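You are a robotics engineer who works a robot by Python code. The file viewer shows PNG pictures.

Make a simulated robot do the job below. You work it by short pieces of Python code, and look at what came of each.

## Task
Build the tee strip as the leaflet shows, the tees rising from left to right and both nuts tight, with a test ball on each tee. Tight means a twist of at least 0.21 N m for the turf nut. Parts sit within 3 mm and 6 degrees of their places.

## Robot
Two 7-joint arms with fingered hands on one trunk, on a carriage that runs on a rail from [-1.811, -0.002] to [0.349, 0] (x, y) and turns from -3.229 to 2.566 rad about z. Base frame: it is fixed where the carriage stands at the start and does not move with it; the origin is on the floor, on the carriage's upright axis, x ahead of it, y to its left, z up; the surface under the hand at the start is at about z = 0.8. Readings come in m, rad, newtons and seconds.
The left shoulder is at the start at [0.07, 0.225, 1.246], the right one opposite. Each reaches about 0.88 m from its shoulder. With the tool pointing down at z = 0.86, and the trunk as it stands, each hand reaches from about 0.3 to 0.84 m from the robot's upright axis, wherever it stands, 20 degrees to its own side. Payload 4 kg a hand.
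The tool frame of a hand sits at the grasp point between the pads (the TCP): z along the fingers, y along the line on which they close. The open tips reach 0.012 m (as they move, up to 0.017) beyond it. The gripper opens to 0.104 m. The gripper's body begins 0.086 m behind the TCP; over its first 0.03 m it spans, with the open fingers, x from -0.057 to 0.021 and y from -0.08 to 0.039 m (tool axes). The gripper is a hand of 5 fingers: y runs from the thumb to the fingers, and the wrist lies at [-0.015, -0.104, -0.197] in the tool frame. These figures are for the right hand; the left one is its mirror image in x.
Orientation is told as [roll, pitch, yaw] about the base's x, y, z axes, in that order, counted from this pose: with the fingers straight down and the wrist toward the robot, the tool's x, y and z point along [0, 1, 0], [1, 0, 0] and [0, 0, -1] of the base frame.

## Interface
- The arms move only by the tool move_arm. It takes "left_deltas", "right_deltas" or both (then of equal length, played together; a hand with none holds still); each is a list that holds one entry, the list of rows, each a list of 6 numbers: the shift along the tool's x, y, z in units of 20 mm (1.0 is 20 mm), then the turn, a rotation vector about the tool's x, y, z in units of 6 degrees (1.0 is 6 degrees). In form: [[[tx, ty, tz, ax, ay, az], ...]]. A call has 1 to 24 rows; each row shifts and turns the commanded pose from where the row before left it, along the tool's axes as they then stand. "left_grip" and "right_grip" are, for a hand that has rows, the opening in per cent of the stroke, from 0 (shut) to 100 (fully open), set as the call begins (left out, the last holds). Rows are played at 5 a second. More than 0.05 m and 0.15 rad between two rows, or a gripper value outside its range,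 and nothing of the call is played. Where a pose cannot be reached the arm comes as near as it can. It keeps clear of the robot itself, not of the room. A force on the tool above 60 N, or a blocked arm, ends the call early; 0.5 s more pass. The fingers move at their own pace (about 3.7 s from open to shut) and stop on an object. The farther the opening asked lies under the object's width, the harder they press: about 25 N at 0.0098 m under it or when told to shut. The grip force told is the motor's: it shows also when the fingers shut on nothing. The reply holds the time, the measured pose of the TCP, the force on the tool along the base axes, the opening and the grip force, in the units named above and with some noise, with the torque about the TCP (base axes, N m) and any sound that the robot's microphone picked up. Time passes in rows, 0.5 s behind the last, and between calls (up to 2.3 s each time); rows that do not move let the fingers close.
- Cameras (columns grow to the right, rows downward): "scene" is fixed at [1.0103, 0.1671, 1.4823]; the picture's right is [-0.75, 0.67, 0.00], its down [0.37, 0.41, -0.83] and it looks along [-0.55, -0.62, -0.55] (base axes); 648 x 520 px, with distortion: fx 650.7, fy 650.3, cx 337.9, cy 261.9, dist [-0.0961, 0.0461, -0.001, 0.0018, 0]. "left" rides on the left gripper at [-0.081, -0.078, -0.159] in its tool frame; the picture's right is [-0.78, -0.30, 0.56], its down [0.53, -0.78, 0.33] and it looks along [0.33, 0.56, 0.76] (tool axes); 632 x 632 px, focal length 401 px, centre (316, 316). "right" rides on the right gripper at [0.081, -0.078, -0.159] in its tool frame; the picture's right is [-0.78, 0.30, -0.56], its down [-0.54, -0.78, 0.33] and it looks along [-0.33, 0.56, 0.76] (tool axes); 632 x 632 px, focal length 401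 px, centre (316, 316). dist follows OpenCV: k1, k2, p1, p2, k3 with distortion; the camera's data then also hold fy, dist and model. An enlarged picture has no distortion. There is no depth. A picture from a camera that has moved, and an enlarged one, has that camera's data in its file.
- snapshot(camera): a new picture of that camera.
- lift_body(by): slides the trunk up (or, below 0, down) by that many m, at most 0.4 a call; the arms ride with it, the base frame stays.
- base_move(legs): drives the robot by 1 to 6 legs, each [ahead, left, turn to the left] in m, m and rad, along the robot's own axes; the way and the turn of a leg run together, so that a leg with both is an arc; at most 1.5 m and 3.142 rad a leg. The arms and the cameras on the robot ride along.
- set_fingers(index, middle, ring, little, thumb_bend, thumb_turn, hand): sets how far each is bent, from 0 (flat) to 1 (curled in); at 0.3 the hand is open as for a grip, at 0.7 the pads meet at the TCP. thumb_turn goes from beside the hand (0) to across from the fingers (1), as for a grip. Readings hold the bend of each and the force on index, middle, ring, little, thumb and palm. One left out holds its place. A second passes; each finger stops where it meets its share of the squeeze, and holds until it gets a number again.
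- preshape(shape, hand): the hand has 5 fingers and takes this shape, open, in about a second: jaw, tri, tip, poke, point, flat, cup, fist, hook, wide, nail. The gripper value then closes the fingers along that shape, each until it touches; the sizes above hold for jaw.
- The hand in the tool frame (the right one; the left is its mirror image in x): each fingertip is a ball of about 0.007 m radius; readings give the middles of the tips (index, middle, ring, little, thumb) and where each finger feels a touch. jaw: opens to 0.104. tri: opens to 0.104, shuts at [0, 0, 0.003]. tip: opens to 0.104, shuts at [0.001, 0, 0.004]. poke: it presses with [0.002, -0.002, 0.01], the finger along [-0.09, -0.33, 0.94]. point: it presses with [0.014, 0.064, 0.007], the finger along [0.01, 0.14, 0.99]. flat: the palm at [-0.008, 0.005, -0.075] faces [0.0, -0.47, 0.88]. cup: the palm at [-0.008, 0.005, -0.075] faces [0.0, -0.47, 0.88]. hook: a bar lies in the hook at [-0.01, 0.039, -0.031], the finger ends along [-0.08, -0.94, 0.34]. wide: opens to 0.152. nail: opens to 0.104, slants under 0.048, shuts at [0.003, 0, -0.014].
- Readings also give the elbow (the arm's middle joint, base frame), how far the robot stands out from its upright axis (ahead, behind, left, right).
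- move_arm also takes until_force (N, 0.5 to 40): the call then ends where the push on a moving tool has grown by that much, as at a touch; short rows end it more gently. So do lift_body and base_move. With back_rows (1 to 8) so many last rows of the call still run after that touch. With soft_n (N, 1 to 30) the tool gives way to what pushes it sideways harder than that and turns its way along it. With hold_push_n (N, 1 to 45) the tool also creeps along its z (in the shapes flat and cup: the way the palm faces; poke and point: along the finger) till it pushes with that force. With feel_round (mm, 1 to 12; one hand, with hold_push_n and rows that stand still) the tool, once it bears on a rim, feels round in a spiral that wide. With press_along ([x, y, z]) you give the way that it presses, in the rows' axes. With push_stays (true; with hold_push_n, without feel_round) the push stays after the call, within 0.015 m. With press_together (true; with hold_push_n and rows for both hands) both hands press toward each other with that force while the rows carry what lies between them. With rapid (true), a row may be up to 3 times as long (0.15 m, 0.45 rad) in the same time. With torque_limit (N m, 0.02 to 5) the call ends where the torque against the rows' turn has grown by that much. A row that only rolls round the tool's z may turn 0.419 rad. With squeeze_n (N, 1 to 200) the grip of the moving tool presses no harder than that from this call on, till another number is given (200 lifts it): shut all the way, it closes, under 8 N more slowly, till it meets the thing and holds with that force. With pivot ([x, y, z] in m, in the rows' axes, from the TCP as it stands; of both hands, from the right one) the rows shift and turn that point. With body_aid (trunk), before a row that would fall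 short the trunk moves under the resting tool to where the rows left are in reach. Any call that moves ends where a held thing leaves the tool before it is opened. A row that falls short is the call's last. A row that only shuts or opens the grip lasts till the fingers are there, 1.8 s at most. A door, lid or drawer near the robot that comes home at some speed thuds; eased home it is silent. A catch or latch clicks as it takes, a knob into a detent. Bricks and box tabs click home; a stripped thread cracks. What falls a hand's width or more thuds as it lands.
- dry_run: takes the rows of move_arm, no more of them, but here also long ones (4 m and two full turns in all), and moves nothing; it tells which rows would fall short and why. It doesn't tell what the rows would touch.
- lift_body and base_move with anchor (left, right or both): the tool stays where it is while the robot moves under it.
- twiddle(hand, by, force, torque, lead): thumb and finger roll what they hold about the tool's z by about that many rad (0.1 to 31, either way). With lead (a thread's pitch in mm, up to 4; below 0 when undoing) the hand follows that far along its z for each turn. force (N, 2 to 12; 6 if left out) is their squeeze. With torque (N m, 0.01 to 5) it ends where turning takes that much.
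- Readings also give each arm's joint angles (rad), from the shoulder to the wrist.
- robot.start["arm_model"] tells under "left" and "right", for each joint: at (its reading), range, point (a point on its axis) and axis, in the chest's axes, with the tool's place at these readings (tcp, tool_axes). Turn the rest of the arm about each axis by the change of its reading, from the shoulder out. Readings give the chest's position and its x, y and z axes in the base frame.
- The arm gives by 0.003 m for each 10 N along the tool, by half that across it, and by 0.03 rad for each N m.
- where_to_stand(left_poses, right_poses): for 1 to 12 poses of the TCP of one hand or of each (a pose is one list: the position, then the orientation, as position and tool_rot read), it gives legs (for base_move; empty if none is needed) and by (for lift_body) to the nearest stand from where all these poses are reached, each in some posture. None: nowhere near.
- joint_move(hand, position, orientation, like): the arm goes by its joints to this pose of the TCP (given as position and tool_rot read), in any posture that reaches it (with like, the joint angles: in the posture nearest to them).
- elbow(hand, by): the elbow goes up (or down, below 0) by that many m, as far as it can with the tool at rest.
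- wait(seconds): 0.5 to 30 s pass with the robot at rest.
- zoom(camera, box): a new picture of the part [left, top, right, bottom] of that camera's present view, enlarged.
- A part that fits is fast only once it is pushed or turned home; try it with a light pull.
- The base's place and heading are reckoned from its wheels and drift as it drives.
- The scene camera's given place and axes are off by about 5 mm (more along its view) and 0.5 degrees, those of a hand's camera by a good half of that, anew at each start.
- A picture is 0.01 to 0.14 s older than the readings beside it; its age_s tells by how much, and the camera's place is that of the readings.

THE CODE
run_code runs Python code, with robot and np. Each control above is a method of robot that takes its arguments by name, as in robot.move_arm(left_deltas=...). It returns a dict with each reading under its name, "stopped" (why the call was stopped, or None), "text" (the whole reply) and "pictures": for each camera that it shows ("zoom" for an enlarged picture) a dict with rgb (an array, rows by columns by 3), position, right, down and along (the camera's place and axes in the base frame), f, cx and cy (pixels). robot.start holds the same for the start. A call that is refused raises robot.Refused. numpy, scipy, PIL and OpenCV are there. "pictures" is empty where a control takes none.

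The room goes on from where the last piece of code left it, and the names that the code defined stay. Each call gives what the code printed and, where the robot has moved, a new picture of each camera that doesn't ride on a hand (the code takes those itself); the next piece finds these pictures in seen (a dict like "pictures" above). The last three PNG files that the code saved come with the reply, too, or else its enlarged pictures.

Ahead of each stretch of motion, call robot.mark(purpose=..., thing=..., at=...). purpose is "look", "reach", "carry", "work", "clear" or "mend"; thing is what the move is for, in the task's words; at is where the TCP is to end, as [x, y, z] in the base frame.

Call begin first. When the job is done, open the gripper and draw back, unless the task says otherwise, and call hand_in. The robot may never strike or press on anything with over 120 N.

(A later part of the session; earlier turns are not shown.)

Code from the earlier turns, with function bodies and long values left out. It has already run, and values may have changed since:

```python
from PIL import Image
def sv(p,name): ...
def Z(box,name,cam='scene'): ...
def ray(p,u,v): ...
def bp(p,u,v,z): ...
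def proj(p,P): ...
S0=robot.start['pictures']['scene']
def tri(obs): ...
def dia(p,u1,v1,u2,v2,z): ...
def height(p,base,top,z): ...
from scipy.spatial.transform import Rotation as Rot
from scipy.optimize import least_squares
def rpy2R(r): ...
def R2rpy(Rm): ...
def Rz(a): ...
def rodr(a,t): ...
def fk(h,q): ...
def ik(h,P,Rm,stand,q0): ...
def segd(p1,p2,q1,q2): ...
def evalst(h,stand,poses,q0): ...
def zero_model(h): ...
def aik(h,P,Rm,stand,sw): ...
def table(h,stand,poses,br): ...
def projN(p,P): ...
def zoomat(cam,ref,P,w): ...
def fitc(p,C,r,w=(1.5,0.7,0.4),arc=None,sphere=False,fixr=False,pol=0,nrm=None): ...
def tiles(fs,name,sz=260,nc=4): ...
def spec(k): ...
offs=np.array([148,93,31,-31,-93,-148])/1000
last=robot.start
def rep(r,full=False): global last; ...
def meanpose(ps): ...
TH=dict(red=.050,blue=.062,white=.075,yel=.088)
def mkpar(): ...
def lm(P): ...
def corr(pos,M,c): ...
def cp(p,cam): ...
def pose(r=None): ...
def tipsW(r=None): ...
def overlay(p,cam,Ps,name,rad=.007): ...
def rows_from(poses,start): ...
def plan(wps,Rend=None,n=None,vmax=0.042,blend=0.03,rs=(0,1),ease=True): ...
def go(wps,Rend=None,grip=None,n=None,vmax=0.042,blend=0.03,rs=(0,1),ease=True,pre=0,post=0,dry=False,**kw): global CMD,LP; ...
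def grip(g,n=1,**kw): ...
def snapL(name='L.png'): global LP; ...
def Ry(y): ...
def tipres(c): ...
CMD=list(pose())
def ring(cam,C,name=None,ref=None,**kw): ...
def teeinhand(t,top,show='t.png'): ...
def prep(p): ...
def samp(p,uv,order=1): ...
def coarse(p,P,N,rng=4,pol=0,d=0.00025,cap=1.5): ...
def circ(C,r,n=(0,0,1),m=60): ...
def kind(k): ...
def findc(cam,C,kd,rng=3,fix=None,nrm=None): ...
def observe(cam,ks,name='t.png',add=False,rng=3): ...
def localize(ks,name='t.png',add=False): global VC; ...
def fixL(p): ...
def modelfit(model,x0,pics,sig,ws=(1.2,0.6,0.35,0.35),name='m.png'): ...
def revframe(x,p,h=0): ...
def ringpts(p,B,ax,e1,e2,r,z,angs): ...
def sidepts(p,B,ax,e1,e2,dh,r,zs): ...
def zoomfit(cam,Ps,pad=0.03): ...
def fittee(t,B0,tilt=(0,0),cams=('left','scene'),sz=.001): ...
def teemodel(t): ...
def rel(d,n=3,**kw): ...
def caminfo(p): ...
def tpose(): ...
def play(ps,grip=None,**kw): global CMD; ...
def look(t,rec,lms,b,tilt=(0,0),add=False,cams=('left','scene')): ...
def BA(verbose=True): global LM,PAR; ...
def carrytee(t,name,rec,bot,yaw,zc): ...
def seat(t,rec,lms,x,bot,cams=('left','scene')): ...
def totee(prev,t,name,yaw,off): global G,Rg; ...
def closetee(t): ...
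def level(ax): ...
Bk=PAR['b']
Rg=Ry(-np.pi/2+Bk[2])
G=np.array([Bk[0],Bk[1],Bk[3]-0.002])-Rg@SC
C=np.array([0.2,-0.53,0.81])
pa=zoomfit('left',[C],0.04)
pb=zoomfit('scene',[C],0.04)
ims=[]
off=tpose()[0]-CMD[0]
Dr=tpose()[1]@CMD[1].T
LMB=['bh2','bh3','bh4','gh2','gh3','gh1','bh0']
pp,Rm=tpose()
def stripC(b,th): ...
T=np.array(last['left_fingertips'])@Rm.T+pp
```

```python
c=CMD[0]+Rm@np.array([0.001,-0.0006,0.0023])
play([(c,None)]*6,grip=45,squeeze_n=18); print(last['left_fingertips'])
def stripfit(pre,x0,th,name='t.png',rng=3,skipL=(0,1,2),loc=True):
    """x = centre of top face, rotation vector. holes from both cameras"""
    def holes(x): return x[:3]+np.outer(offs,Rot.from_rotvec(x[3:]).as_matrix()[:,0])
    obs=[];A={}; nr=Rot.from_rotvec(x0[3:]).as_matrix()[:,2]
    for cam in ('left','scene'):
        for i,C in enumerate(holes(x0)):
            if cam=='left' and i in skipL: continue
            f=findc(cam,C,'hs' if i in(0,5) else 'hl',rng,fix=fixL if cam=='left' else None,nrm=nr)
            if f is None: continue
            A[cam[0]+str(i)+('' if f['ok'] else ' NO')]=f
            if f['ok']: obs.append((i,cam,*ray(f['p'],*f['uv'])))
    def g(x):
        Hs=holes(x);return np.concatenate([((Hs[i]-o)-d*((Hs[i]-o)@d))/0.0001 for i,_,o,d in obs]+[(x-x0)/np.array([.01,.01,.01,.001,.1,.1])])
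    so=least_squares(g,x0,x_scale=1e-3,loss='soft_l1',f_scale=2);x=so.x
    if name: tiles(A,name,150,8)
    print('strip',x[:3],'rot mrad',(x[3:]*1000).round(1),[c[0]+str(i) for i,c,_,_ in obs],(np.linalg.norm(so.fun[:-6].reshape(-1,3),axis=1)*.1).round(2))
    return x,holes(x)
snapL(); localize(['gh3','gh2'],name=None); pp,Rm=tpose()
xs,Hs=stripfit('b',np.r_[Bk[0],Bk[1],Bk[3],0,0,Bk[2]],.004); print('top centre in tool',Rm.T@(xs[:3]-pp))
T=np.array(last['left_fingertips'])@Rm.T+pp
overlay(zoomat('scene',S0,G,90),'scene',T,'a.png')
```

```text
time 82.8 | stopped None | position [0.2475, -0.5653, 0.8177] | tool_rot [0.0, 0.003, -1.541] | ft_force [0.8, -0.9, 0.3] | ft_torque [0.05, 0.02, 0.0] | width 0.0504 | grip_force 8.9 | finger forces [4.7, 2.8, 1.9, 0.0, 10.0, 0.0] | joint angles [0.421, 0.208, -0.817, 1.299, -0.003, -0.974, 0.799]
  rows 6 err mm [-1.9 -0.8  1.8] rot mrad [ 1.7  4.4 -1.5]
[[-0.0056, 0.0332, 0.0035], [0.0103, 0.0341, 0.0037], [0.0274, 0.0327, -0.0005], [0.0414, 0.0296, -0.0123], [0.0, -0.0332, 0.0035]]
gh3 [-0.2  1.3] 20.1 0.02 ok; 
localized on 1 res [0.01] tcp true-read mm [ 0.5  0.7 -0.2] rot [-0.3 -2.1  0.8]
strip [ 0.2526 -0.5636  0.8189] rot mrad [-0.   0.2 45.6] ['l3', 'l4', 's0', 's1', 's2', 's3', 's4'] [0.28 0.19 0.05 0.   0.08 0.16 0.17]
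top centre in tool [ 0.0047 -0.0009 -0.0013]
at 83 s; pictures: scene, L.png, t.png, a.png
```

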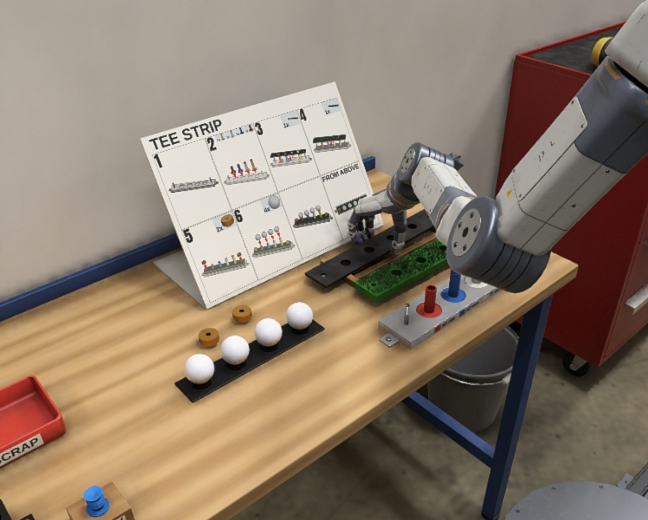

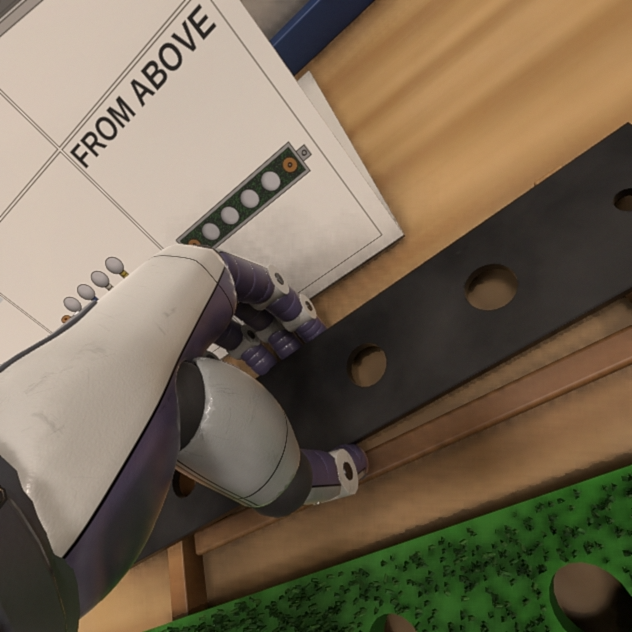

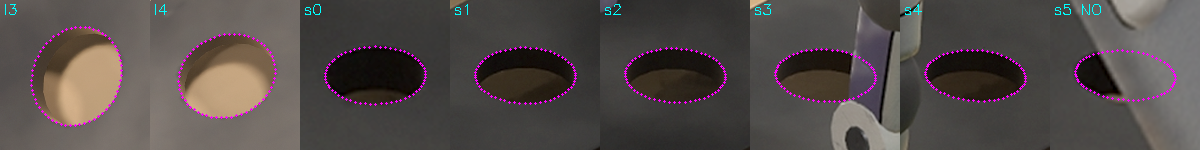

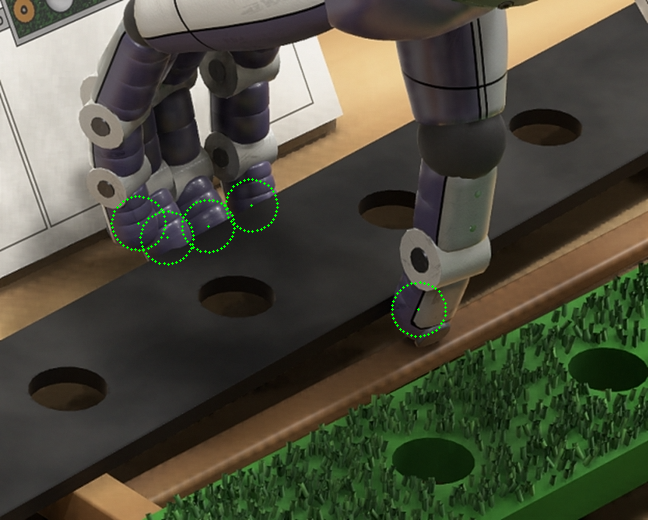

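```python
BS=PAR['base']
def stripto(xs,C,yaw,pitch=0,gain=1):
    """command that takes the strip (as measured now) to centre C, yaw"""
    pp,Rm=tpose(); Dv=Rot.from_matrix(Rot.from_rotvec([0,pitch,yaw]).as_matrix()@Rot.from_rotvec(xs[3:]).as_matrix().T).as_rotvec()*gain; Dr=Rot.from_rotvec(Dv).as_matrix()
    d=np.array(C)-xs[:3]; d[:2]*=gain
    return CMD[0]+d+(Dr-np.eye(3))@(pp-xs[:3]),Dr@CMD[1]
def hold(xs):
    global INH
    pp,Rm=tpose(); INH=(Rm.T@(xs[:3]-pp),Rm.T@Rot.from_rotvec(xs[3:]).as_matrix())
    print('in hand',INH[0],(Rot.from_matrix(Ry(-np.pi/2)@INH[1]).as_rotvec()*1000).round(1))
def guess():
    pp,Rm=tpose(); v=Rot.from_matrix(Rm@INH[1]).as_rotvec(); v[0]=0; return np.r_[pp+Rm@INH[0],v]
hold(xs)
tg,Q=stripto(xs,[BS[0],BS[1],0.915],BS[2])
robot.mark(purpose='carry',thing='black strip',at=[tg[0],tg[1],0.827])
go([np.r_[CMD[0][:2],0.925],tg+[0,-0.02,0.006],tg],Q,grip=41.5,blend=0.06,n=16,rs=(0.15,0.9),squeeze_n=18); print(last['left_fingertips'])
snapL(); localize(['gh2','gh3','gh4','gh5'],name=None); print('true-CMD',(tpose()[0]-CMD[0])*1000)
xs,Hs=stripfit('b',guess(),.004,rng=5); hold(xs)
sv(zoomat('scene',S0,xs[:3]-[0,0,.04],200),'a.png')
```

```text
in hand [ 0.0047 -0.0009 -0.0013] [-2.6  2.3 15.1]
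time 86.5 | stopped None | position [0.2378, -0.3681, 0.9146] | tool_rot [0.003, -0.003, -1.583] | ft_force [0.8, 0.1, -2.4] | ft_torque [0.0, 0.0, -0.01] | width 0.0484 | grip_force 13.1 | finger forces [6.8, 4.3, 2.7, 0.0, 13.9, 0.1] | joint angles [0.07, 0.466, -0.913, 2.147, -0.176, -1.403, 0.927]
  rows 16 err mm [1.2 1.1 2.6] rot mrad [-4.2  1.6  1.5]
[[-0.0056, 0.0332, 0.0035], [0.0103, 0.0341, 0.0037], [0.0284, 0.0331, -0.0002], [0.0416, 0.0291, -0.0121], [0.0, -0.0332, 0.0035]]
gh2 [-0.8  0.6] 20.06 0.03 ok; gh3 [-0.6  0.5] 20.09 0.03 ok; gh4 [-0.4  0.4] 20.09 0.03 ok; gh5 [-0.3  0.2] 9.4 0.01 ok; 
localized on 4 res [0.01 0.01 0.01 0.02] tcp true-read mm [-0.4  0.5 -0.4] rot [-1.4  0.2  1.8]
true-CMD [0.7895 1.5898 2.1525]
strip [ 0.2426 -0.3673  0.9143] rot mrad [-0.   0.4  3.5] ['l3', 'l4', 's0', 's2', 's4'] [0.1  0.06 0.02 0.08 0.09]
in hand [ 0.0052 -0.0004 -0.0002] [ 4.4  3.1 13.8]
at 86 s; pictures: scene, L.png, t.png, a.png
```

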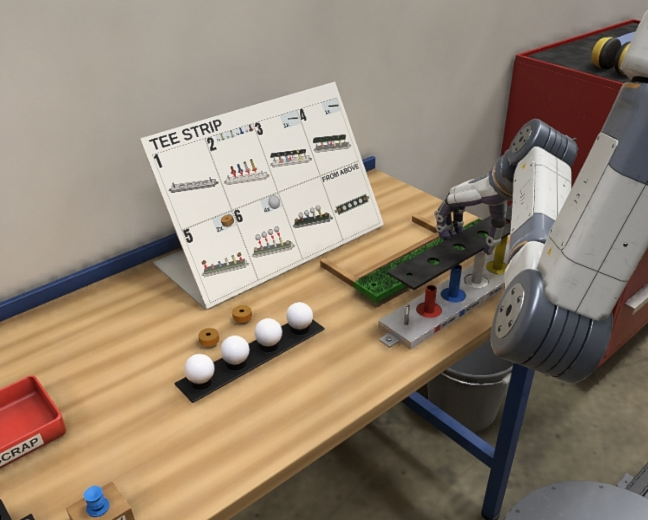

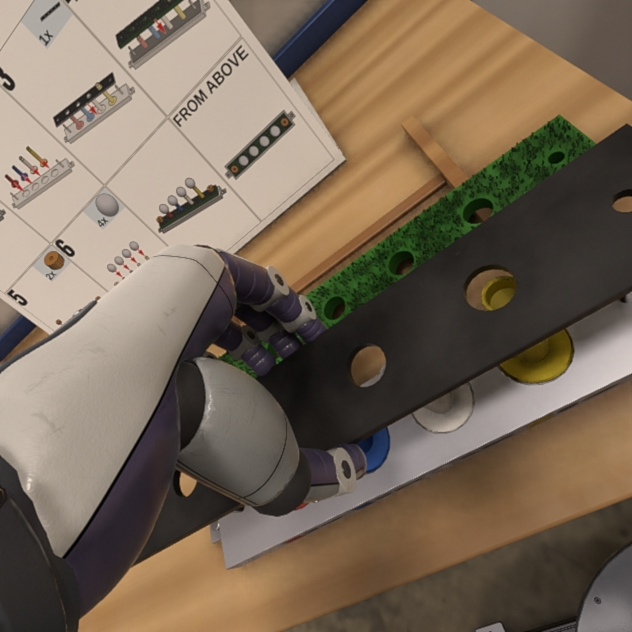

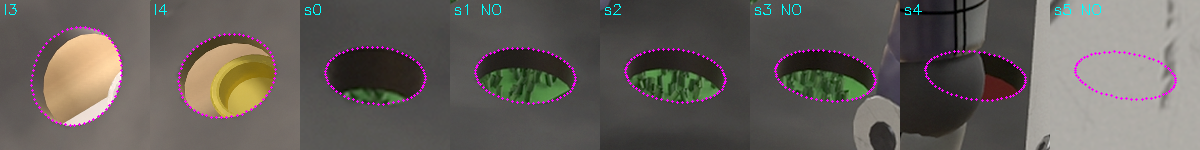

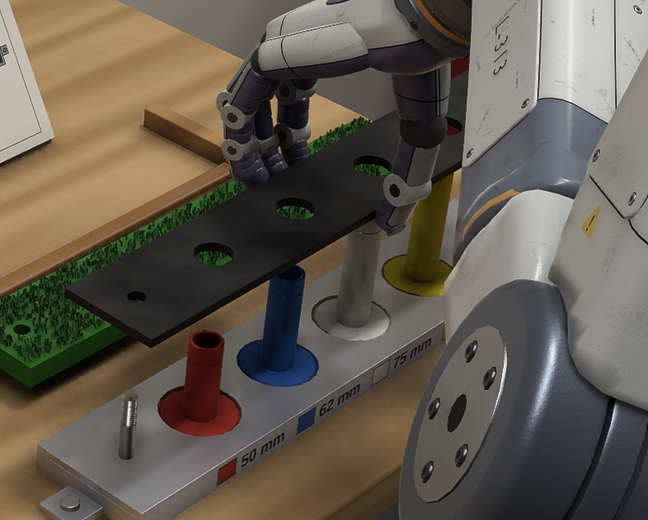

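```python
ZB=BS[3]-0.004
TEE={}; order=['red','blue','white','yel']; A={}
for i,t in enumerate(order):
    C=LM['rec%d'%(i+1)].copy(); C[2]=ZB+TH[t]
    for cam in ('scene','left'):
        f=findc(cam,C,'top',1.6,fix=fixL if cam=='left' else None)
        if f is not None: A[t+cam]=f; print(t,cam,((f['C']-C)*1000).round(2),f['ok'],round(f['r']*2000,2),round(f['res'],2))
    def m(x,p):
        B,ax,e1,e2,dh=revframe(np.r_[x,ZB,0,0],p); P,N=sidepts(p,B,ax,e1,e2,dh,.009,np.linspace(.007,.04 if p['position'][0]>0.9 else .016,24)); return P,N,np.zeros(len(P))
    pics=[zoomfit(c,[np.r_[C[:2],ZB+0.015]],0.028) for c in (('scene','left') if i>1 else ('scene',))]
    y,res=modelfit(m,C[:2],pics,np.array([.002,.002]),ws=(1.3,.6,.35),name=t+'.png'); print('  stem',((y-C[:2])*1000).round(2),res)
tiles(A,'t.png',150,8)
```

```text
red scene [1.44 1.36 0.  ] True 13.68 0.04
red left [-1.84  1.96  0.  ] False 13.94 0.15
  stem [-5.71 -4.3 ] 0.02119129635551082
blue scene [ 0.37 -0.1   0.  ] False 13.67 0.07
blue left [-1.44  1.15  0.  ] False 13.77 0.15
  stem [-6.65 -5.1 ] 0.013256376745916872
white scene [2.22 2.19 0.  ] False 14.02 0.13
white left [0.65 0.72 0.  ] False 13.83 0.14
  stem [0.02 0.68] 0.03810028323848729
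yel scene [-1.83 -2.64  0.  ] False 14.03 0.13
yel left [-0.49 -0.09  0.  ] True 13.81 0.02
  stem [-0.56 -0.49] 0.07190074858090882
at 86 s; pictures: white.png, yel.png, t.png
```

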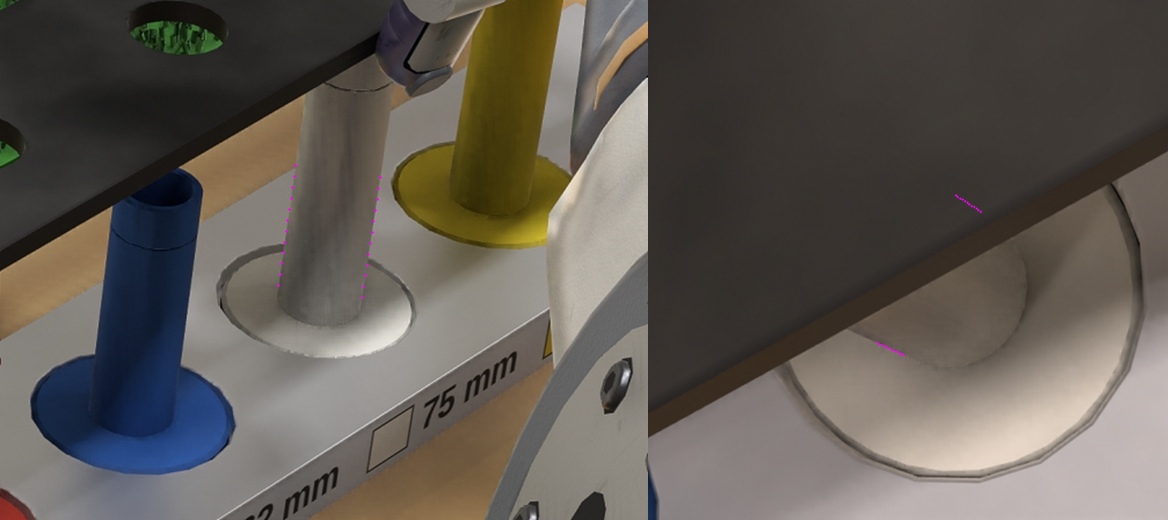

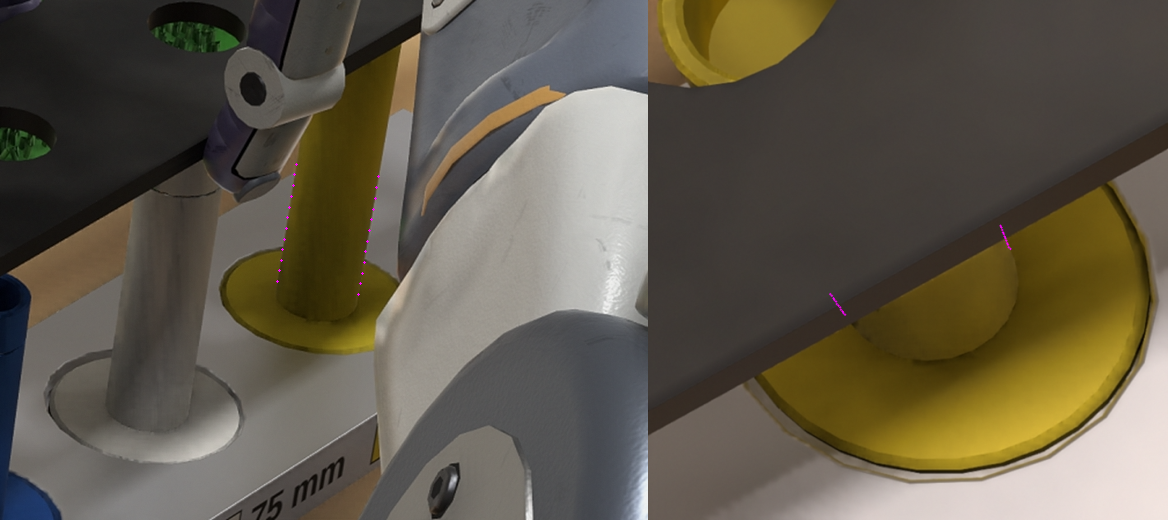

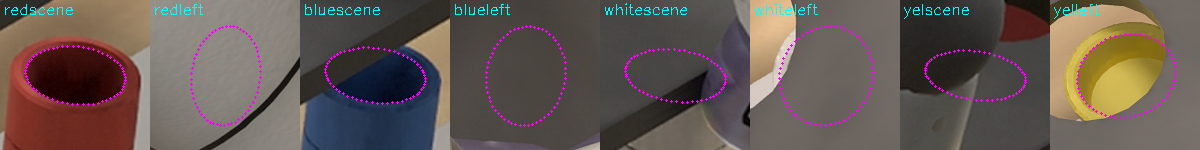

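```python
TO={4:np.array([-.45,-.35]),3:np.array([0,.55]),2:np.array([-.3,-.55]),1:np.array([.6,.6]),0:np.zeros(2),5:np.zeros(2)}
NOM=np.array([[BS[0]+o*np.cos(BS[2]),BS[1]+o*np.sin(BS[2])] for o in offs])
ZT={4:ZB+.088,3:ZB+.075,2:ZB+.062,1:ZB+.050,0:LM['studLtop'][2]}
def slook(lms,th,name=None):
    global xs,Hs
    snapL(None); localize(lms,name=None); print('true-CMD',((tpose()[0]-CMD[0])*1000).round(1))
    xs,Hs=stripfit('b',guess(),th,name=name,rng=2.5); hold(xs)
    print('holes - nominal mm',((Hs[:,:2]-NOM)*1000).round(1).tolist(),'bottom z',(Hs[[0,5],2]-th).round(4))
def saim(i,ztop,gain=0.85):
    return stripto(xs,np.r_[BS[:2]+TO[i]/1000*0.8,ztop],BS[2],gain=gain)
LG=['gh2','gh3','gh4','gh5']
tg,Q=saim(4,ZT[4]+0.0055); go([tg],Q,n=3)
slook(LG,.004,'t.png')
sv(zoomfit('left',[Hs[4]],0.025),'a.png')
```

```text
time 87.4 | stopped None | position [0.2333, -0.3702, 0.9053] | tool_rot [0.003, -0.001, -1.583] | ft_force [0.3, -0.2, -2.4] | ft_torque [0.01, 0.01, 0.01] | width 0.0484 | grip_force 13.3 | finger forces [6.7, 4.3, 2.7, 0.0, 13.8, 0.0] | joint angles [0.07, 0.452, -0.918, 2.11, -0.185, -1.379, 0.93]
  rows 3 err mm [-0.7  0.3  2.7] rot mrad [-2.2  1.9  3.9]
gh2 [-2.   1.4] 20.1 0.04 ok; gh3 [-1.9  1.4] 20.12 0.03 ok; gh4 [-1.8  1.4] 20.11 0.03 ok; gh5 [-1.8  1.4] 9.41 0.01 ok; 
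localized on 4 res [0.02 0.02 0.03 0.01] tcp true-read mm [-0.1 -0.5 -0.3] rot [-1.3 -1.5  2.1]
true-CMD [-0.8 -0.2  2.4]
strip [ 0.2384 -0.3706  0.9049] rot mrad [-0.   0.7  2. ] ['l3', 'l4', 's0', 's1', 's2', 's4'] [0.16 0.1  0.04 0.02 0.13 0.16]
in hand [ 0.0052 -0.0001  0.0001] [ 2.3  5.1 12.1]
holes - nominal mm [[-1.4, -1.9], [-1.4, -2.0], [-1.4, -2.1], [-1.4, -2.1], [-1.4, -2.2], [-1.4, -2.3]] bottom z [0.9008 0.901 ]
at 87 s; pictures: scene, t.png, a.png
```

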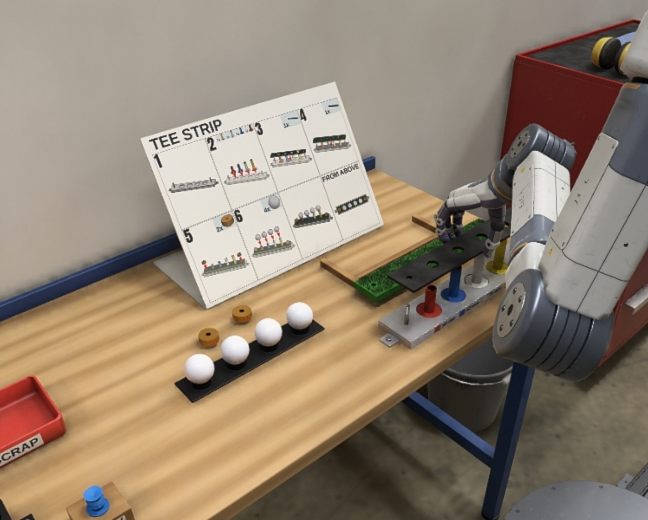

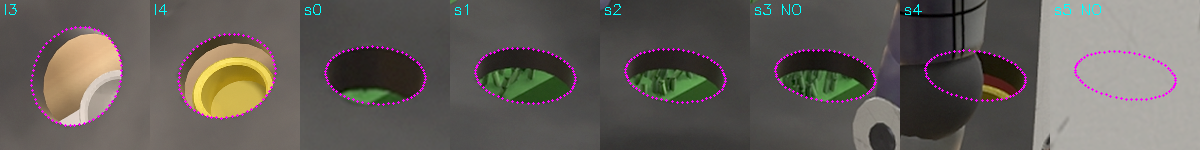

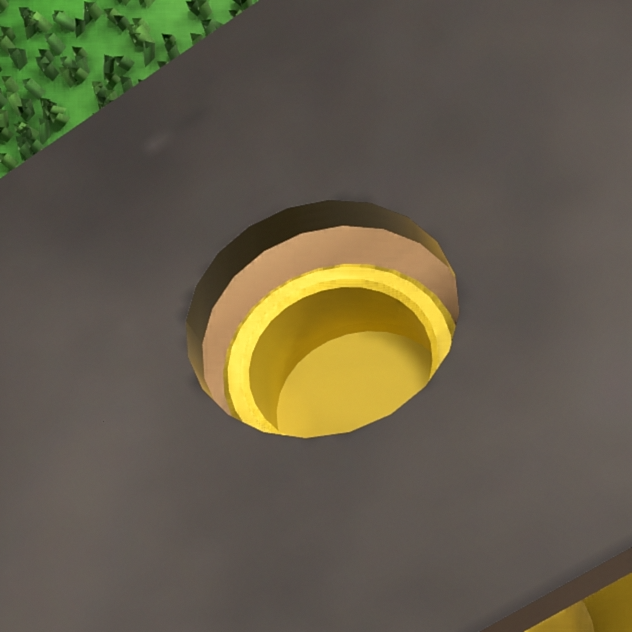

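```python
tg,Q=saim(4,ZT[4]+0.005,gain=0.78); go([tg],Q,n=2)
slook(LG,.004)
f=findc('left',np.r_[NOM[4],ZT[4]],'top',1.6,fix=fixL); print((f['C'][:2]-NOM[4])*1000,f['ok'])
sv(zoomfit('left',[Hs[4]],0.025),'a.png')
```

```text
time 87.9 | stopped None | position [0.2331, -0.3683, 0.9026] | tool_rot [0.002, -0.003, -1.589] | ft_force [0.5, -0.5, -2.5] | ft_torque [-0.02, 0.01, 0.02] | width 0.0484 | grip_force 13.0 | finger forces [6.8, 4.3, 2.7, 0.0, 13.8, 0.0] | joint angles [0.066, 0.461, -0.92, 2.114, -0.183, -1.37, 0.929]
  rows 2 err mm [-1.7  0.7  0.4] rot mrad [-4.1  3.5 -1. ]
gh2 [-0.7  0.4] 20.09 0.04 ok; gh3 [-0.6  0.4] 20.13 0.03 ok; gh4 [-0.6  0.4] 20.13 0.03 ok; gh5 [-0.6  0.4] 9.42 0.01 ok; 
localized on 4 res [0.01 0.01 0.   0.01] tcp true-read mm [ 1.1 -0.3  1.4] rot [ 0.4 -0.7 -0.9]
true-CMD [-0.7  0.4  1.8]
strip [ 0.2393 -0.3682  0.9048] rot mrad [-0.  -0.4 -3.7] ['l3', 'l4', 's0', 's1', 's2', 's3'] [0.27 0.25 0.2  0.04 0.31 0.62]
in hand [ 0.0051 -0.0006 -0.0008] [ 2.6  2.2 15.4]
holes - nominal mm [[-0.6, -0.3], [-0.6, -0.1], [-0.6, 0.2], [-0.6, 0.5], [-0.6, 0.8], [-0.6, 1.0]] bottom z [0.9008 0.9007]
[-0.4902 -0.1477] True
at 88 s; pictures: scene, a.png
```

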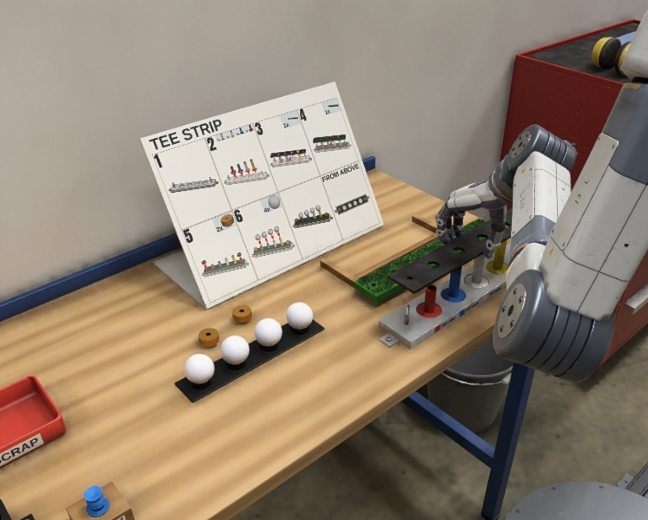

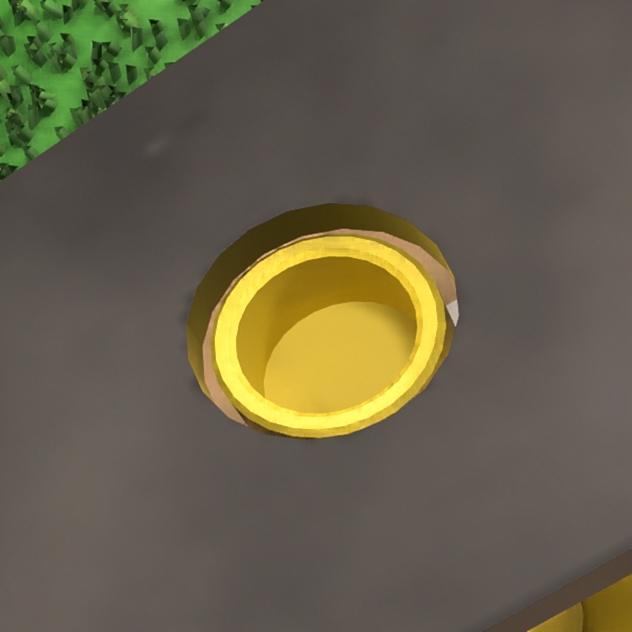

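```python
TO[4]=np.array([-.5,-.2])
def sstep(i,th,depth,gain=0.7,n=3,rg=0.5,**kw):
    """aim hole i at its post (sideways first), then sink till the underside is depth below the post's top"""
    pp,Rm=tpose(); Dv=np.array([0,-xs[4],BS[2]-xs[5]])*rg; Dr=Rot.from_rotvec(Dv).as_matrix()
    Hh=Hs[i] if i else xs[:3]; want=NOM[i]+TO[i]/1000*0.8 if i else BS[:2]
    e=(want-Hh[:2])*gain; dz=ZT[i]-depth+th-xs[2]
    c=CMD[0]+np.r_[e,0]+(Dr-np.eye(3))@(pp-Hh); Q=Dr@CMD[1]
    fr=np.r_[0.1,np.linspace(0.1,1,n)[1:]] if depth>0 else np.linspace(0,1,n+1)[1:]
    return play([(c+[0,0,dz*s],Q) for s in fr],**kw)
sstep(4,.004,0.003); slook(LG,.004)
sv(zoomfit('left',[Hs[4]],0.025),'a.png')
if abs(xs[4])<0.006:
    sstep(3,.004,-0.0012); slook(LG,.004)
    f=findc('left',np.r_[NOM[3],ZT[3]],'top',1.6,fix=fixL); print((f['C'][:2]-NOM[3])*1000,f['ok'])
    sv(zoomfit('left',[Hs[3],Hs[4]],0.02),'b.png')
```

```text
time 88.9 | stopped None | position [0.2347, -0.3695, 0.8988] | tool_rot [0.002, -0.003, -1.589] | ft_force [0.4, 0.4, -2.8] | ft_torque [-0.03, 0.0, 0.0] | width 0.0484 | grip_force 13.3 | finger forces [6.7, 4.3, 2.7, 0.0, 13.9, 0.1] | joint angles [0.063, 0.461, -0.92, 2.101, -0.187, -1.358, 0.93]
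  rows 3 err mm [-0.2 -0.   1. ] rot mrad [-4.1  3.3 -3.2]
gh2 [-1.2 -0.1] 20.11 0.03 ok; gh3 [-1.2  0. ] 20.14 0.03 ok; gh4 [-1.1  0.1] 20.13 0.03 ok; gh5 [-1.1  0.1] 9.43 0.01 ok; 
localized on 4 res [0.01 0.01 0.01 0.  ] tcp true-read mm [-0.4  0.8  0.7] rot [ 0.8 -1.3 -1.4]
true-CMD [-0.6  0.8  1.7]
strip [ 0.2395 -0.3685  0.8995] rot mrad [-0.  -1.9 -5.9] ['l3', 's0', 's1', 's2', 's3'] [0.03 0.04 0.04 0.03 0.01]
in hand [ 0.0052 -0.0003  0.0001] [ 2.3  1.4 13.6]
holes - nominal mm [[-0.4, -0.9], [-0.4, -0.6], [-0.4, -0.2], [-0.3, 0.2], [-0.3, 0.6], [-0.3, 1.0]] bottom z [0.8957 0.8952]
time 89.9 | stopped None | position [0.235, -0.3691, 0.8902] | tool_rot [0.002, -0.001, -1.582] | ft_force [-0.9, -1.5, -2.6] | ft_torque [0.03, 0.02, 0.01] | width 0.0484 | grip_force 13.4 | finger forces [6.8, 4.3, 2.7, 0.0, 13.9, 0.0] | joint angles [0.056, 0.456, -0.92, 2.077, -0.197, -1.337, 0.942]
  rows 3 err mm [-0.2  0.1  0.2] rot mrad [-2.2  2.3  0.5]
gh2 [-0.4  0.8] 19.96 0.04 ok; gh3 [-0.   0.7] 20.02 0.03 ok; gh4 [0.4 0.6] 20.01 0.03 ok; gh5 [0.7 0.5] 9.37 0.01 ok; 
localized on 4 res [0.03 0.01 0.01 0.02] tcp true-read mm [-0.3 -0.1  0.9] rot [-0.9  0.1 -0.2]
true-CMD [-0.5  0.1  1. ]
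strip [ 0.2397 -0.3685  0.8916] rot mrad [-0.   1.8  3.7] ['l3', 's0', 's1', 's2', 's3'] [0.02 0.02 0.05 0.03 0.03]
in hand [ 0.005  -0.0007 -0.0005] [ 1.9  3.7 15.1]
holes - nominal mm [[-0.2, 0.4], [-0.1, 0.3], [-0.1, 0.1], [-0.1, -0.1], [-0.1, -0.3], [-0.1, -0.5]] bottom z [0.8873 0.8879]
[-0.1699  1.1018] True
at 90 s; pictures: scene, a.png, b.png
```

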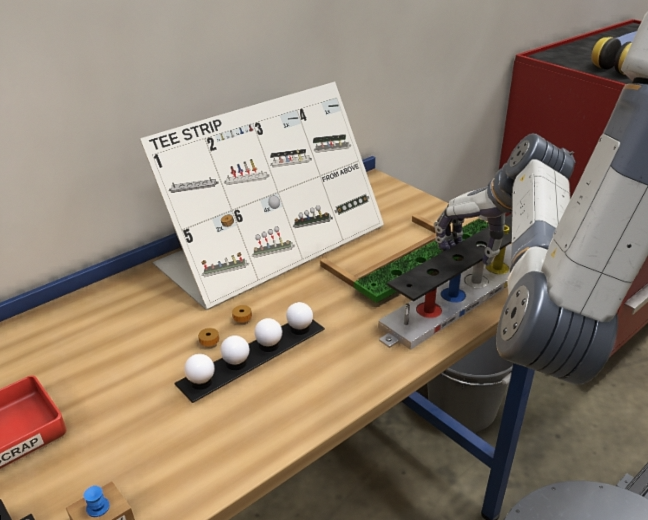

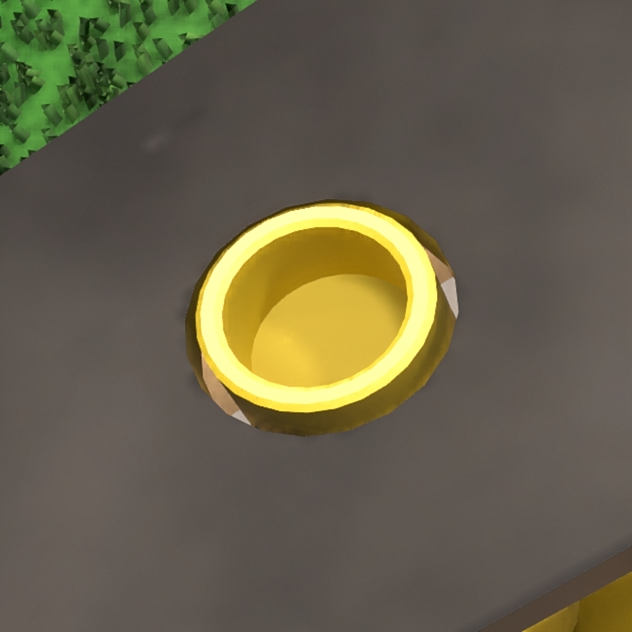

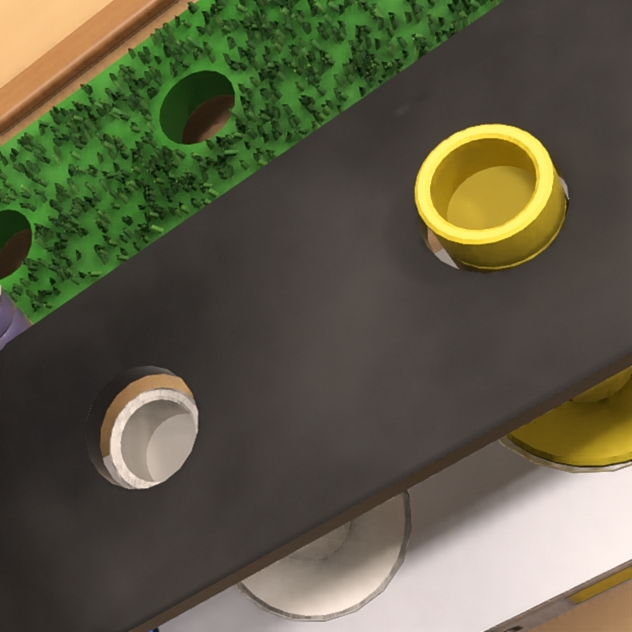

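```python
TO[3]=np.array([0,1.0])
sstep(3,.004,0.003,gain=0.9,rg=0.3); slook(LG,.004)
sv(zoomfit('left',[Hs[3]],0.025),'a.png')
if abs(xs[4])<0.006 and xs[2]-0.004<ZT[3]-0.0015:
    sstep(2,.004,-0.0012,rg=0.3); slook(LG,.004)
    sv(zoomfit('scene',[Hs[0],Hs[3]-[0,0,.03]],0.02),'b.png')
```

```text
time 91.0 | stopped None | position [0.2348, -0.3695, 0.8872] | tool_rot [0.002, -0.002, -1.583] | ft_force [0.0, -0.2, -3.2] | ft_torque [0.0, 0.01, 0.0] | width 0.0484 | grip_force 13.8 | finger forces [6.9, 4.3, 2.7, 0.0, 13.9, 0.1] | joint angles [0.052, 0.456, -0.922, 2.072, -0.202, -1.33, 0.946]
  rows 3 err mm [-0.5 -1.1  1.3] rot mrad [-3.2  2.8  0.4]
gh2 [-0.6  0.9] 20.1 0.04 ok; gh3 [-0.5  0.9] 20.12 0.03 ok; gh4 [-0.4  0.8] 20.13 0.03 ok; gh5 [-0.4  0.7] 9.43 0.01 ok; 
localized on 4 res [0.01 0.01 0.01 0.01] tcp true-read mm [-0.   1.   1.3] rot [-1.7 -1.1  1.6]
true-CMD [-0.5 -0.   2.6]
strip [ 0.2399 -0.3683  0.8888] rot mrad [-0.   1.7  2.3] ['l3', 's0', 's1', 's2', 's3'] [0.23 0.03 0.03 0.11 0.12]
in hand [ 0.0051 -0.0002 -0.0003] [ 3.7  4.8 13. ]
holes - nominal mm [[0.0, 0.5], [0.1, 0.4], [0.1, 0.3], [0.1, 0.2], [0.1, 0.1], [0.1, -0.0]] bottom z [0.8845 0.885 ]
time 92.0 | stopped None | position [0.2338, -0.3697, 0.8776] | tool_rot [0.001, -0.002, -1.582] | ft_force [-0.7, -0.4, -2.0] | ft_torque [-0.03, 0.02, 0.0] | width 0.0484 | grip_force 13.1 | finger forces [6.8, 4.3, 2.7, 0.0, 13.7, 0.0] | joint angles [0.045, 0.452, -0.925, 2.04, -0.215, -1.299, 0.955]
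  rows 3 err mm [-1.3 -0.8  1.8] rot mrad [-3.1  4.3  1.9]
gh2 [-0.9  1.1] 20.03 0.04 ok; gh3 [-0.7  1.1] 20.1 0.03 ok; gh4 [-0.6  1.1] 20.11 0.03 ok; gh5 [-0.5  1.1] 9.42 0.01 ok; 
localized on 4 res [0.01 0.01 0.01 0.01] tcp true-read mm [0.2 1.1 0.1] rot [-0.7 -2.2  0.3]
true-CMD [-1.1  0.4  1.9]
strip [ 0.2392 -0.3683  0.8778] rot mrad [0.  0.8 2.6] ['l4', 's0', 's1', 's2'] [0.02 0.04 0.04 0.05]
in hand [ 0.0052 -0.0003 -0.    ] [ 2.7  4.  13.5]
holes - nominal mm [[-0.7, 0.5], [-0.7, 0.4], [-0.7, 0.2], [-0.7, 0.1], [-0.7, 0.0], [-0.7, -0.1]] bottom z [0.8736 0.8739]
at 92 s; pictures: scene, a.png, b.png
```

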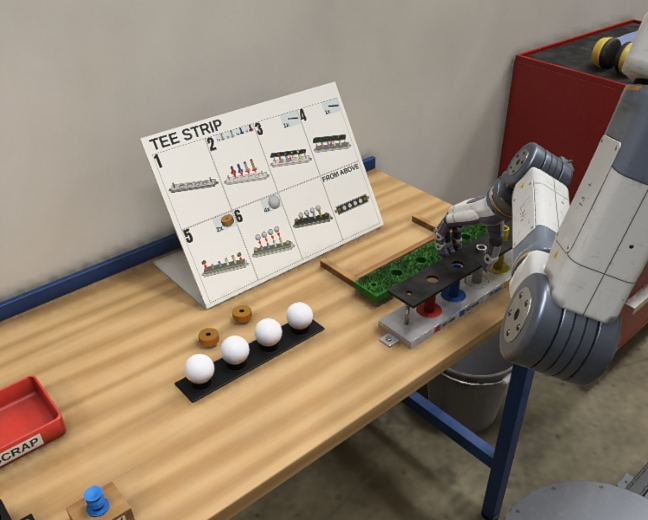

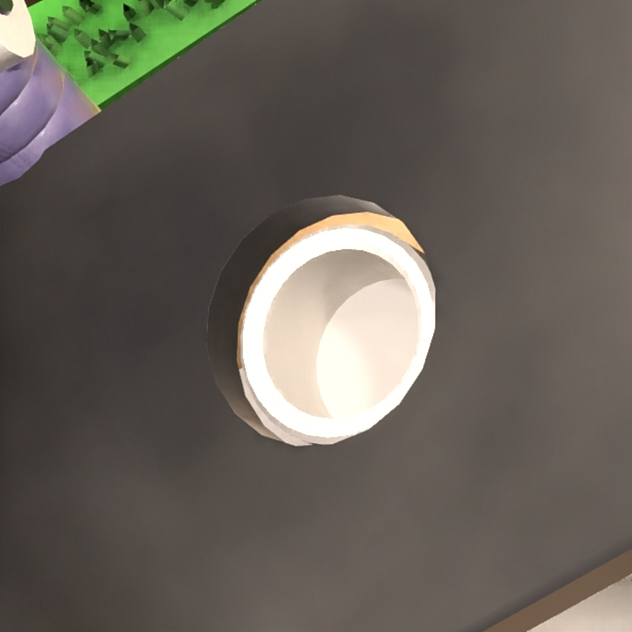

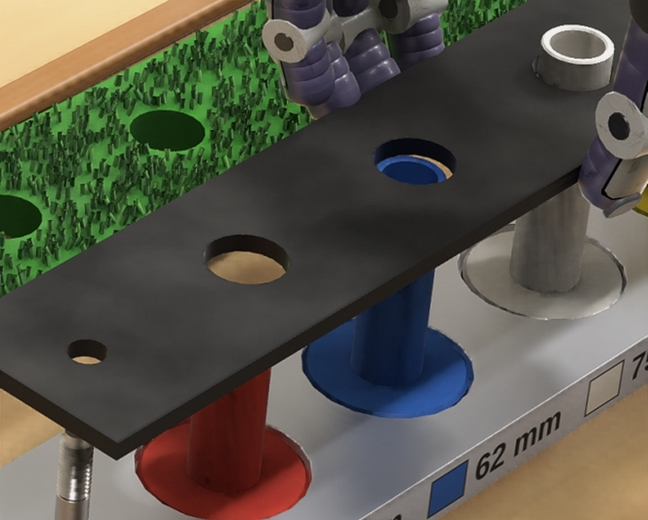

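```python
sstep(2,.004,0.004,gain=0.9,rg=0.3); slook(LG,.004)
if abs(xs[4])<0.006 and xs[2]-0.004<ZT[2]-0.002:
    sstep(1,.004,-0.0012,gain=0.9,rg=0.0); slook(LG,.004)
sv(zoomfit('scene',[Hs[0],Hs[3]-[0,0,.03]],0.02),'b.png')
```

```text
time 93.0 | stopped None | position [0.2343, -0.3694, 0.8733] | tool_rot [0.001, -0.002, -1.582] | ft_force [-0.4, 0.5, -2.6] | ft_torque [-0.03, 0.05, 0.01] | width 0.0484 | grip_force 13.6 | finger forces [6.8, 4.3, 2.8, 0.0, 13.9, 0.0] | joint angles [0.042, 0.45, -0.925, 2.026, -0.22, -1.285, 0.958]
  rows 3 err mm [-1.2  0.1  1.8] rot mrad [-3.1  4.6  2.5]
gh2 [-1.4  0.2] 20.05 0.04 ok; gh3 [-1.2  0.2] 20.06 0.03 ok; gh4 [-1.   0.1] 20.07 0.03 ok; gh5 [-0.8  0.1] 9.4 0.01 ok; 
localized on 4 res [0.   0.02 0.01 0.02] tcp true-read mm [-0.4  0.6 -0.2] rot [ 1.3 -2.7  0.7]
true-CMD [-1.6  0.7  1.6]
strip [ 0.2391 -0.3687  0.873 ] rot mrad [-0.   3.6 -0.2] ['l3', 'l4', 's0', 's1'] [0.04 0.01 0.1  0.15]
in hand [ 0.0052 -0.0002  0.0001] [ 0.7  7.3 10.3]
holes - nominal mm [[-0.7, -0.3], [-0.7, -0.2], [-0.7, -0.2], [-0.7, -0.1], [-0.7, -0.1], [-0.7, -0.0]] bottom z [0.8685 0.8695]
time 94.2 | stopped None | position [0.2351, -0.3689, 0.8652] | tool_rot [-0.001, -0.002, -1.58] | ft_force [-0.7, -0.7, -3.0] | ft_torque [0.0, 0.0, 0.0] | width 0.0484 | grip_force 13.1 | finger forces [6.8, 4.4, 2.8, 0.1, 13.8, 0.0] | joint angles [0.035, 0.456, -0.925, 2.011, -0.225, -1.262, 0.965]
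  rows 3 err mm [-1.5 -0.   0.1] rot mrad [-3.1  6.6  4.5]
gh2 [-0.2 -0.3] 20.07 0.04 ok; gh3 [-0.1 -0.2] 20.12 0.03 ok; gh4 [-0.1 -0.1] 20.11 0.03 ok; gh5 [ 0.  -0.1] 9.41 0.01 ok; 
localized on 4 res [0.01 0.   0.   0.01] tcp true-read mm [0.8 0.9 0.9] rot [ 1.6 -4.2 -1.3]
true-CMD [-0.8  0.9  1. ]
strip [ 0.2409 -0.3677  0.8661] rot mrad [ 0.  -2.9  0.1] ['l4', 's0', 's1', 's2'] [0.01 0.03 0.04 0.  ]
in hand [ 0.0051 -0.0003  0.    ] [ 0.4  0.3 10.7]
holes - nominal mm [[1.1, 0.8], [1.1, 0.8], [1.1, 0.8], [1.1, 0.8], [1.1, 0.9], [1.1, 0.9]] bottom z [0.8626 0.8617]
at 94 s; pictures: scene, b.png
```

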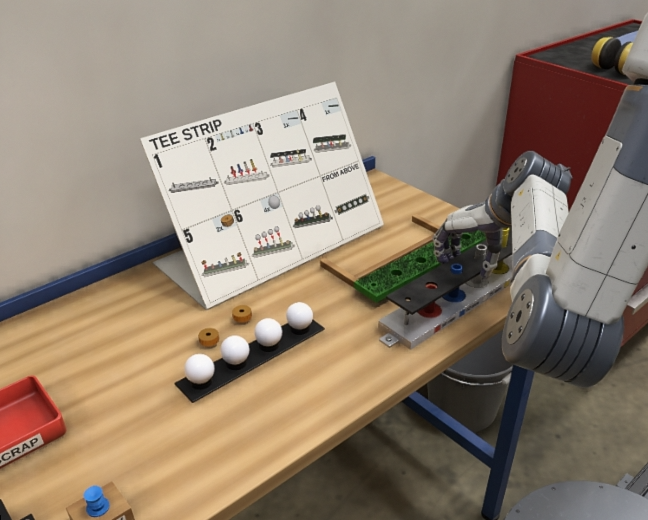

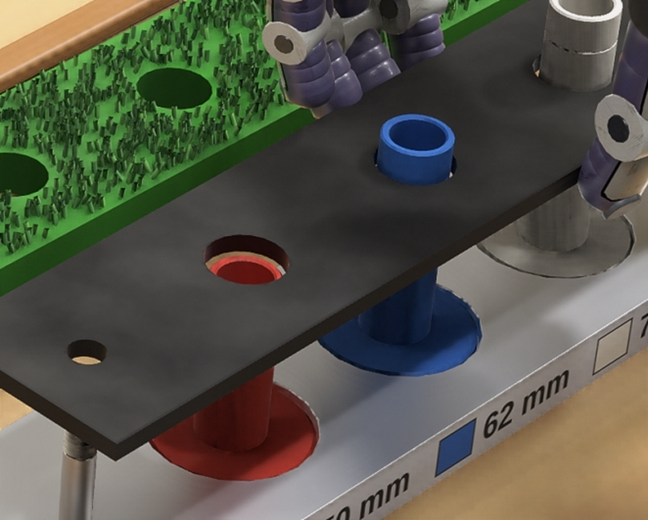

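```python
c=CMD[0].copy(); dz=ZT[0]+0.001+0.004-xs[2]
play([(c+[-0.0002,-0.0001,dz*.35],None),(c+[-0.0006,-0.0005,dz*.7],None),(c+[-0.0009,-0.0006,dz],None)])
slook(LG,.004)
if np.abs(Hs[[0,5],:2]-NOM[[0,5]]).max()<0.0009 and abs(xs[4])<0.007:
    sstep(0,.004,0.005,rg=0.0,until_force=4); slook(LG,.004)
sv(zoomfit('scene',[Hs[0],Hs[3]-[0,0,.03]],0.02),'b.png'); sv(LP,'L.png')
```

```text
time 95.1 | stopped None | position [0.2359, -0.3681, 0.8594] | tool_rot [0.001, -0.002, -1.582] | ft_force [-0.2, -0.4, -2.4] | ft_torque [0.02, 0.01, 0.03] | width 0.0484 | grip_force 13.4 | finger forces [6.8, 4.4, 2.8, 0.0, 13.9, 0.1] | joint angles [0.031, 0.452, -0.925, 1.991, -0.23, -1.243, 0.97]
  rows 3 err mm [0.2 1.4 0.6] rot mrad [-3.1  4.6  2.5]
gh2 [-0.7  1.1] 19.99 0.05 ok; gh3 [-0.5  1.1] 20.1 0.03 ok; gh4 [-0.4  1.1] 20.1 0.03 ok; gh5 [-0.3  1.1] 9.42 0.01 ok; 
localized on 4 res [0.01 0.02 0.01 0.01] tcp true-read mm [-0.1  0.   0.4] rot [ 0.  -1.5  0.4]
true-CMD [0.  1.4 1. ]
strip [ 0.2409 -0.3678  0.86  ] rot mrad [ 0.   0.8 -0.9] ['l4', 's0', 's1'] [0.02 0.05 0.07]
in hand [ 0.0051 -0.0003 -0.0002] [2.  3.3 9.9]
holes - nominal mm [[1.0, 0.5], [1.0, 0.6], [1.0, 0.7], [1.0, 0.8], [1.0, 0.9], [1.0, 1.0]] bottom z [0.8559 0.8561]
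at 95 s; pictures: scene, b.png, L.png
```

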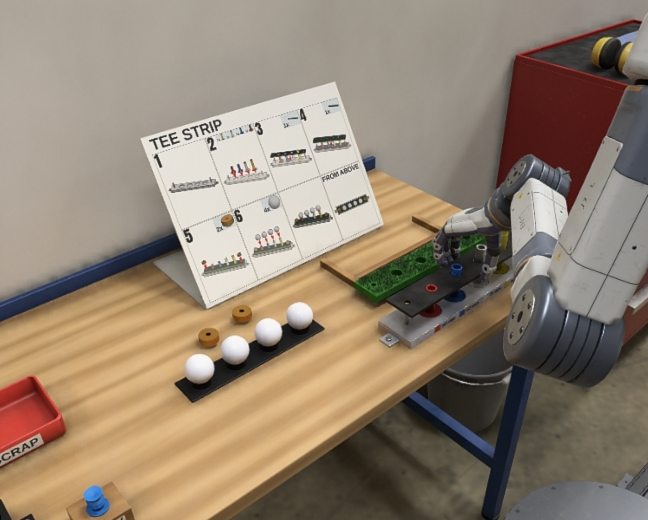

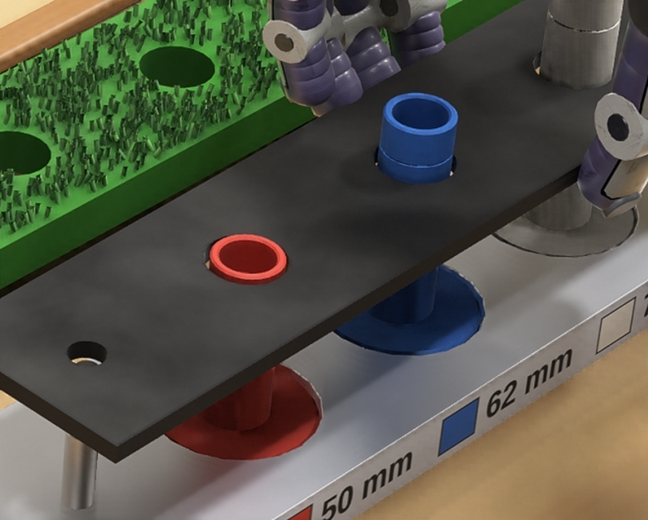

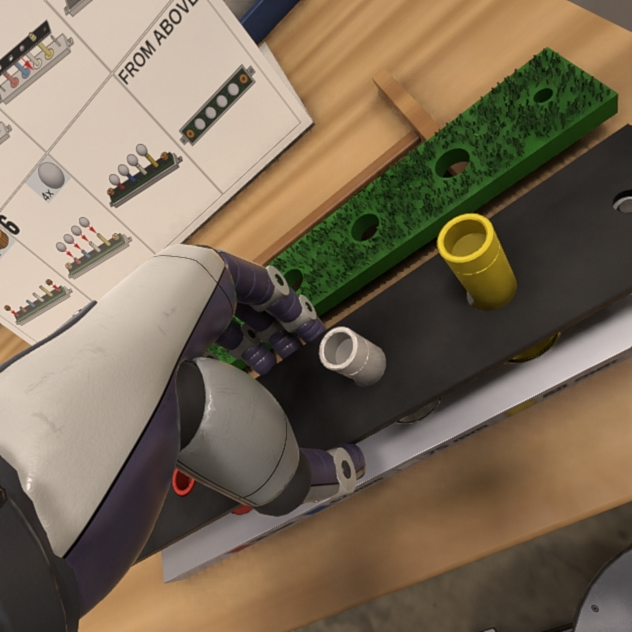

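```python
sstep(0,.004,0.005,gain=0.8,n=4,rg=0.0,until_force=4); slook(LG,.004)
sv(zoomfit('scene',[Hs[0],Hs[3]-[0,0,.03]],0.02),'b.png'); sv(LP,'L.png')
```

```text
time 96.3 | stopped None | position [0.2346, -0.3688, 0.8539] | tool_rot [0.001, -0.002, -1.581] | ft_force [-0.3, 0.6, -2.1] | ft_torque [-0.01, 0.04, -0.02] | width 0.0484 | grip_force 13.6 | finger forces [6.8, 4.6, 2.8, 0.0, 13.8, 0.0] | joint angles [0.028, 0.447, -0.929, 1.972, -0.241, -1.229, 0.976]
  rows 4 err mm [-0.3  1.3  1.3] rot mrad [-3.1  4.6  3.5]
gh2 [-0.8  0.6] 20.16 0.05 ok; gh3 [-0.7  0.6] 20.09 0.03 ok; gh4 [-0.6  0.6] 20.09 0.03 ok; gh5 [-0.4  0.6] 9.41 0.01 ok; 
localized on 4 res [0.02 0.03 0.01 0.02] tcp true-read mm [ 0.2  0.9 -0.2] rot [-0.6 -2.4 -0.3]
true-CMD [-0.1  2.2  1.1]
strip [ 0.2398 -0.3676  0.8538] rot mrad [ -0.  -11.6   1.4] ['l3', 'l4', 's0'] [0.06 0.04 0.02]
in hand [ 0.005  -0.0003 -0.    ] [ 2.7 -8.2 11.9]
holes - nominal mm [[-0.1, 1.0], [-0.0, 1.0], [-0.0, 0.9], [-0.0, 0.9], [-0.0, 0.8], [-0.0, 0.8]] bottom z [0.8515 0.8481]
at 96 s; pictures: scene, b.png, L.png
```

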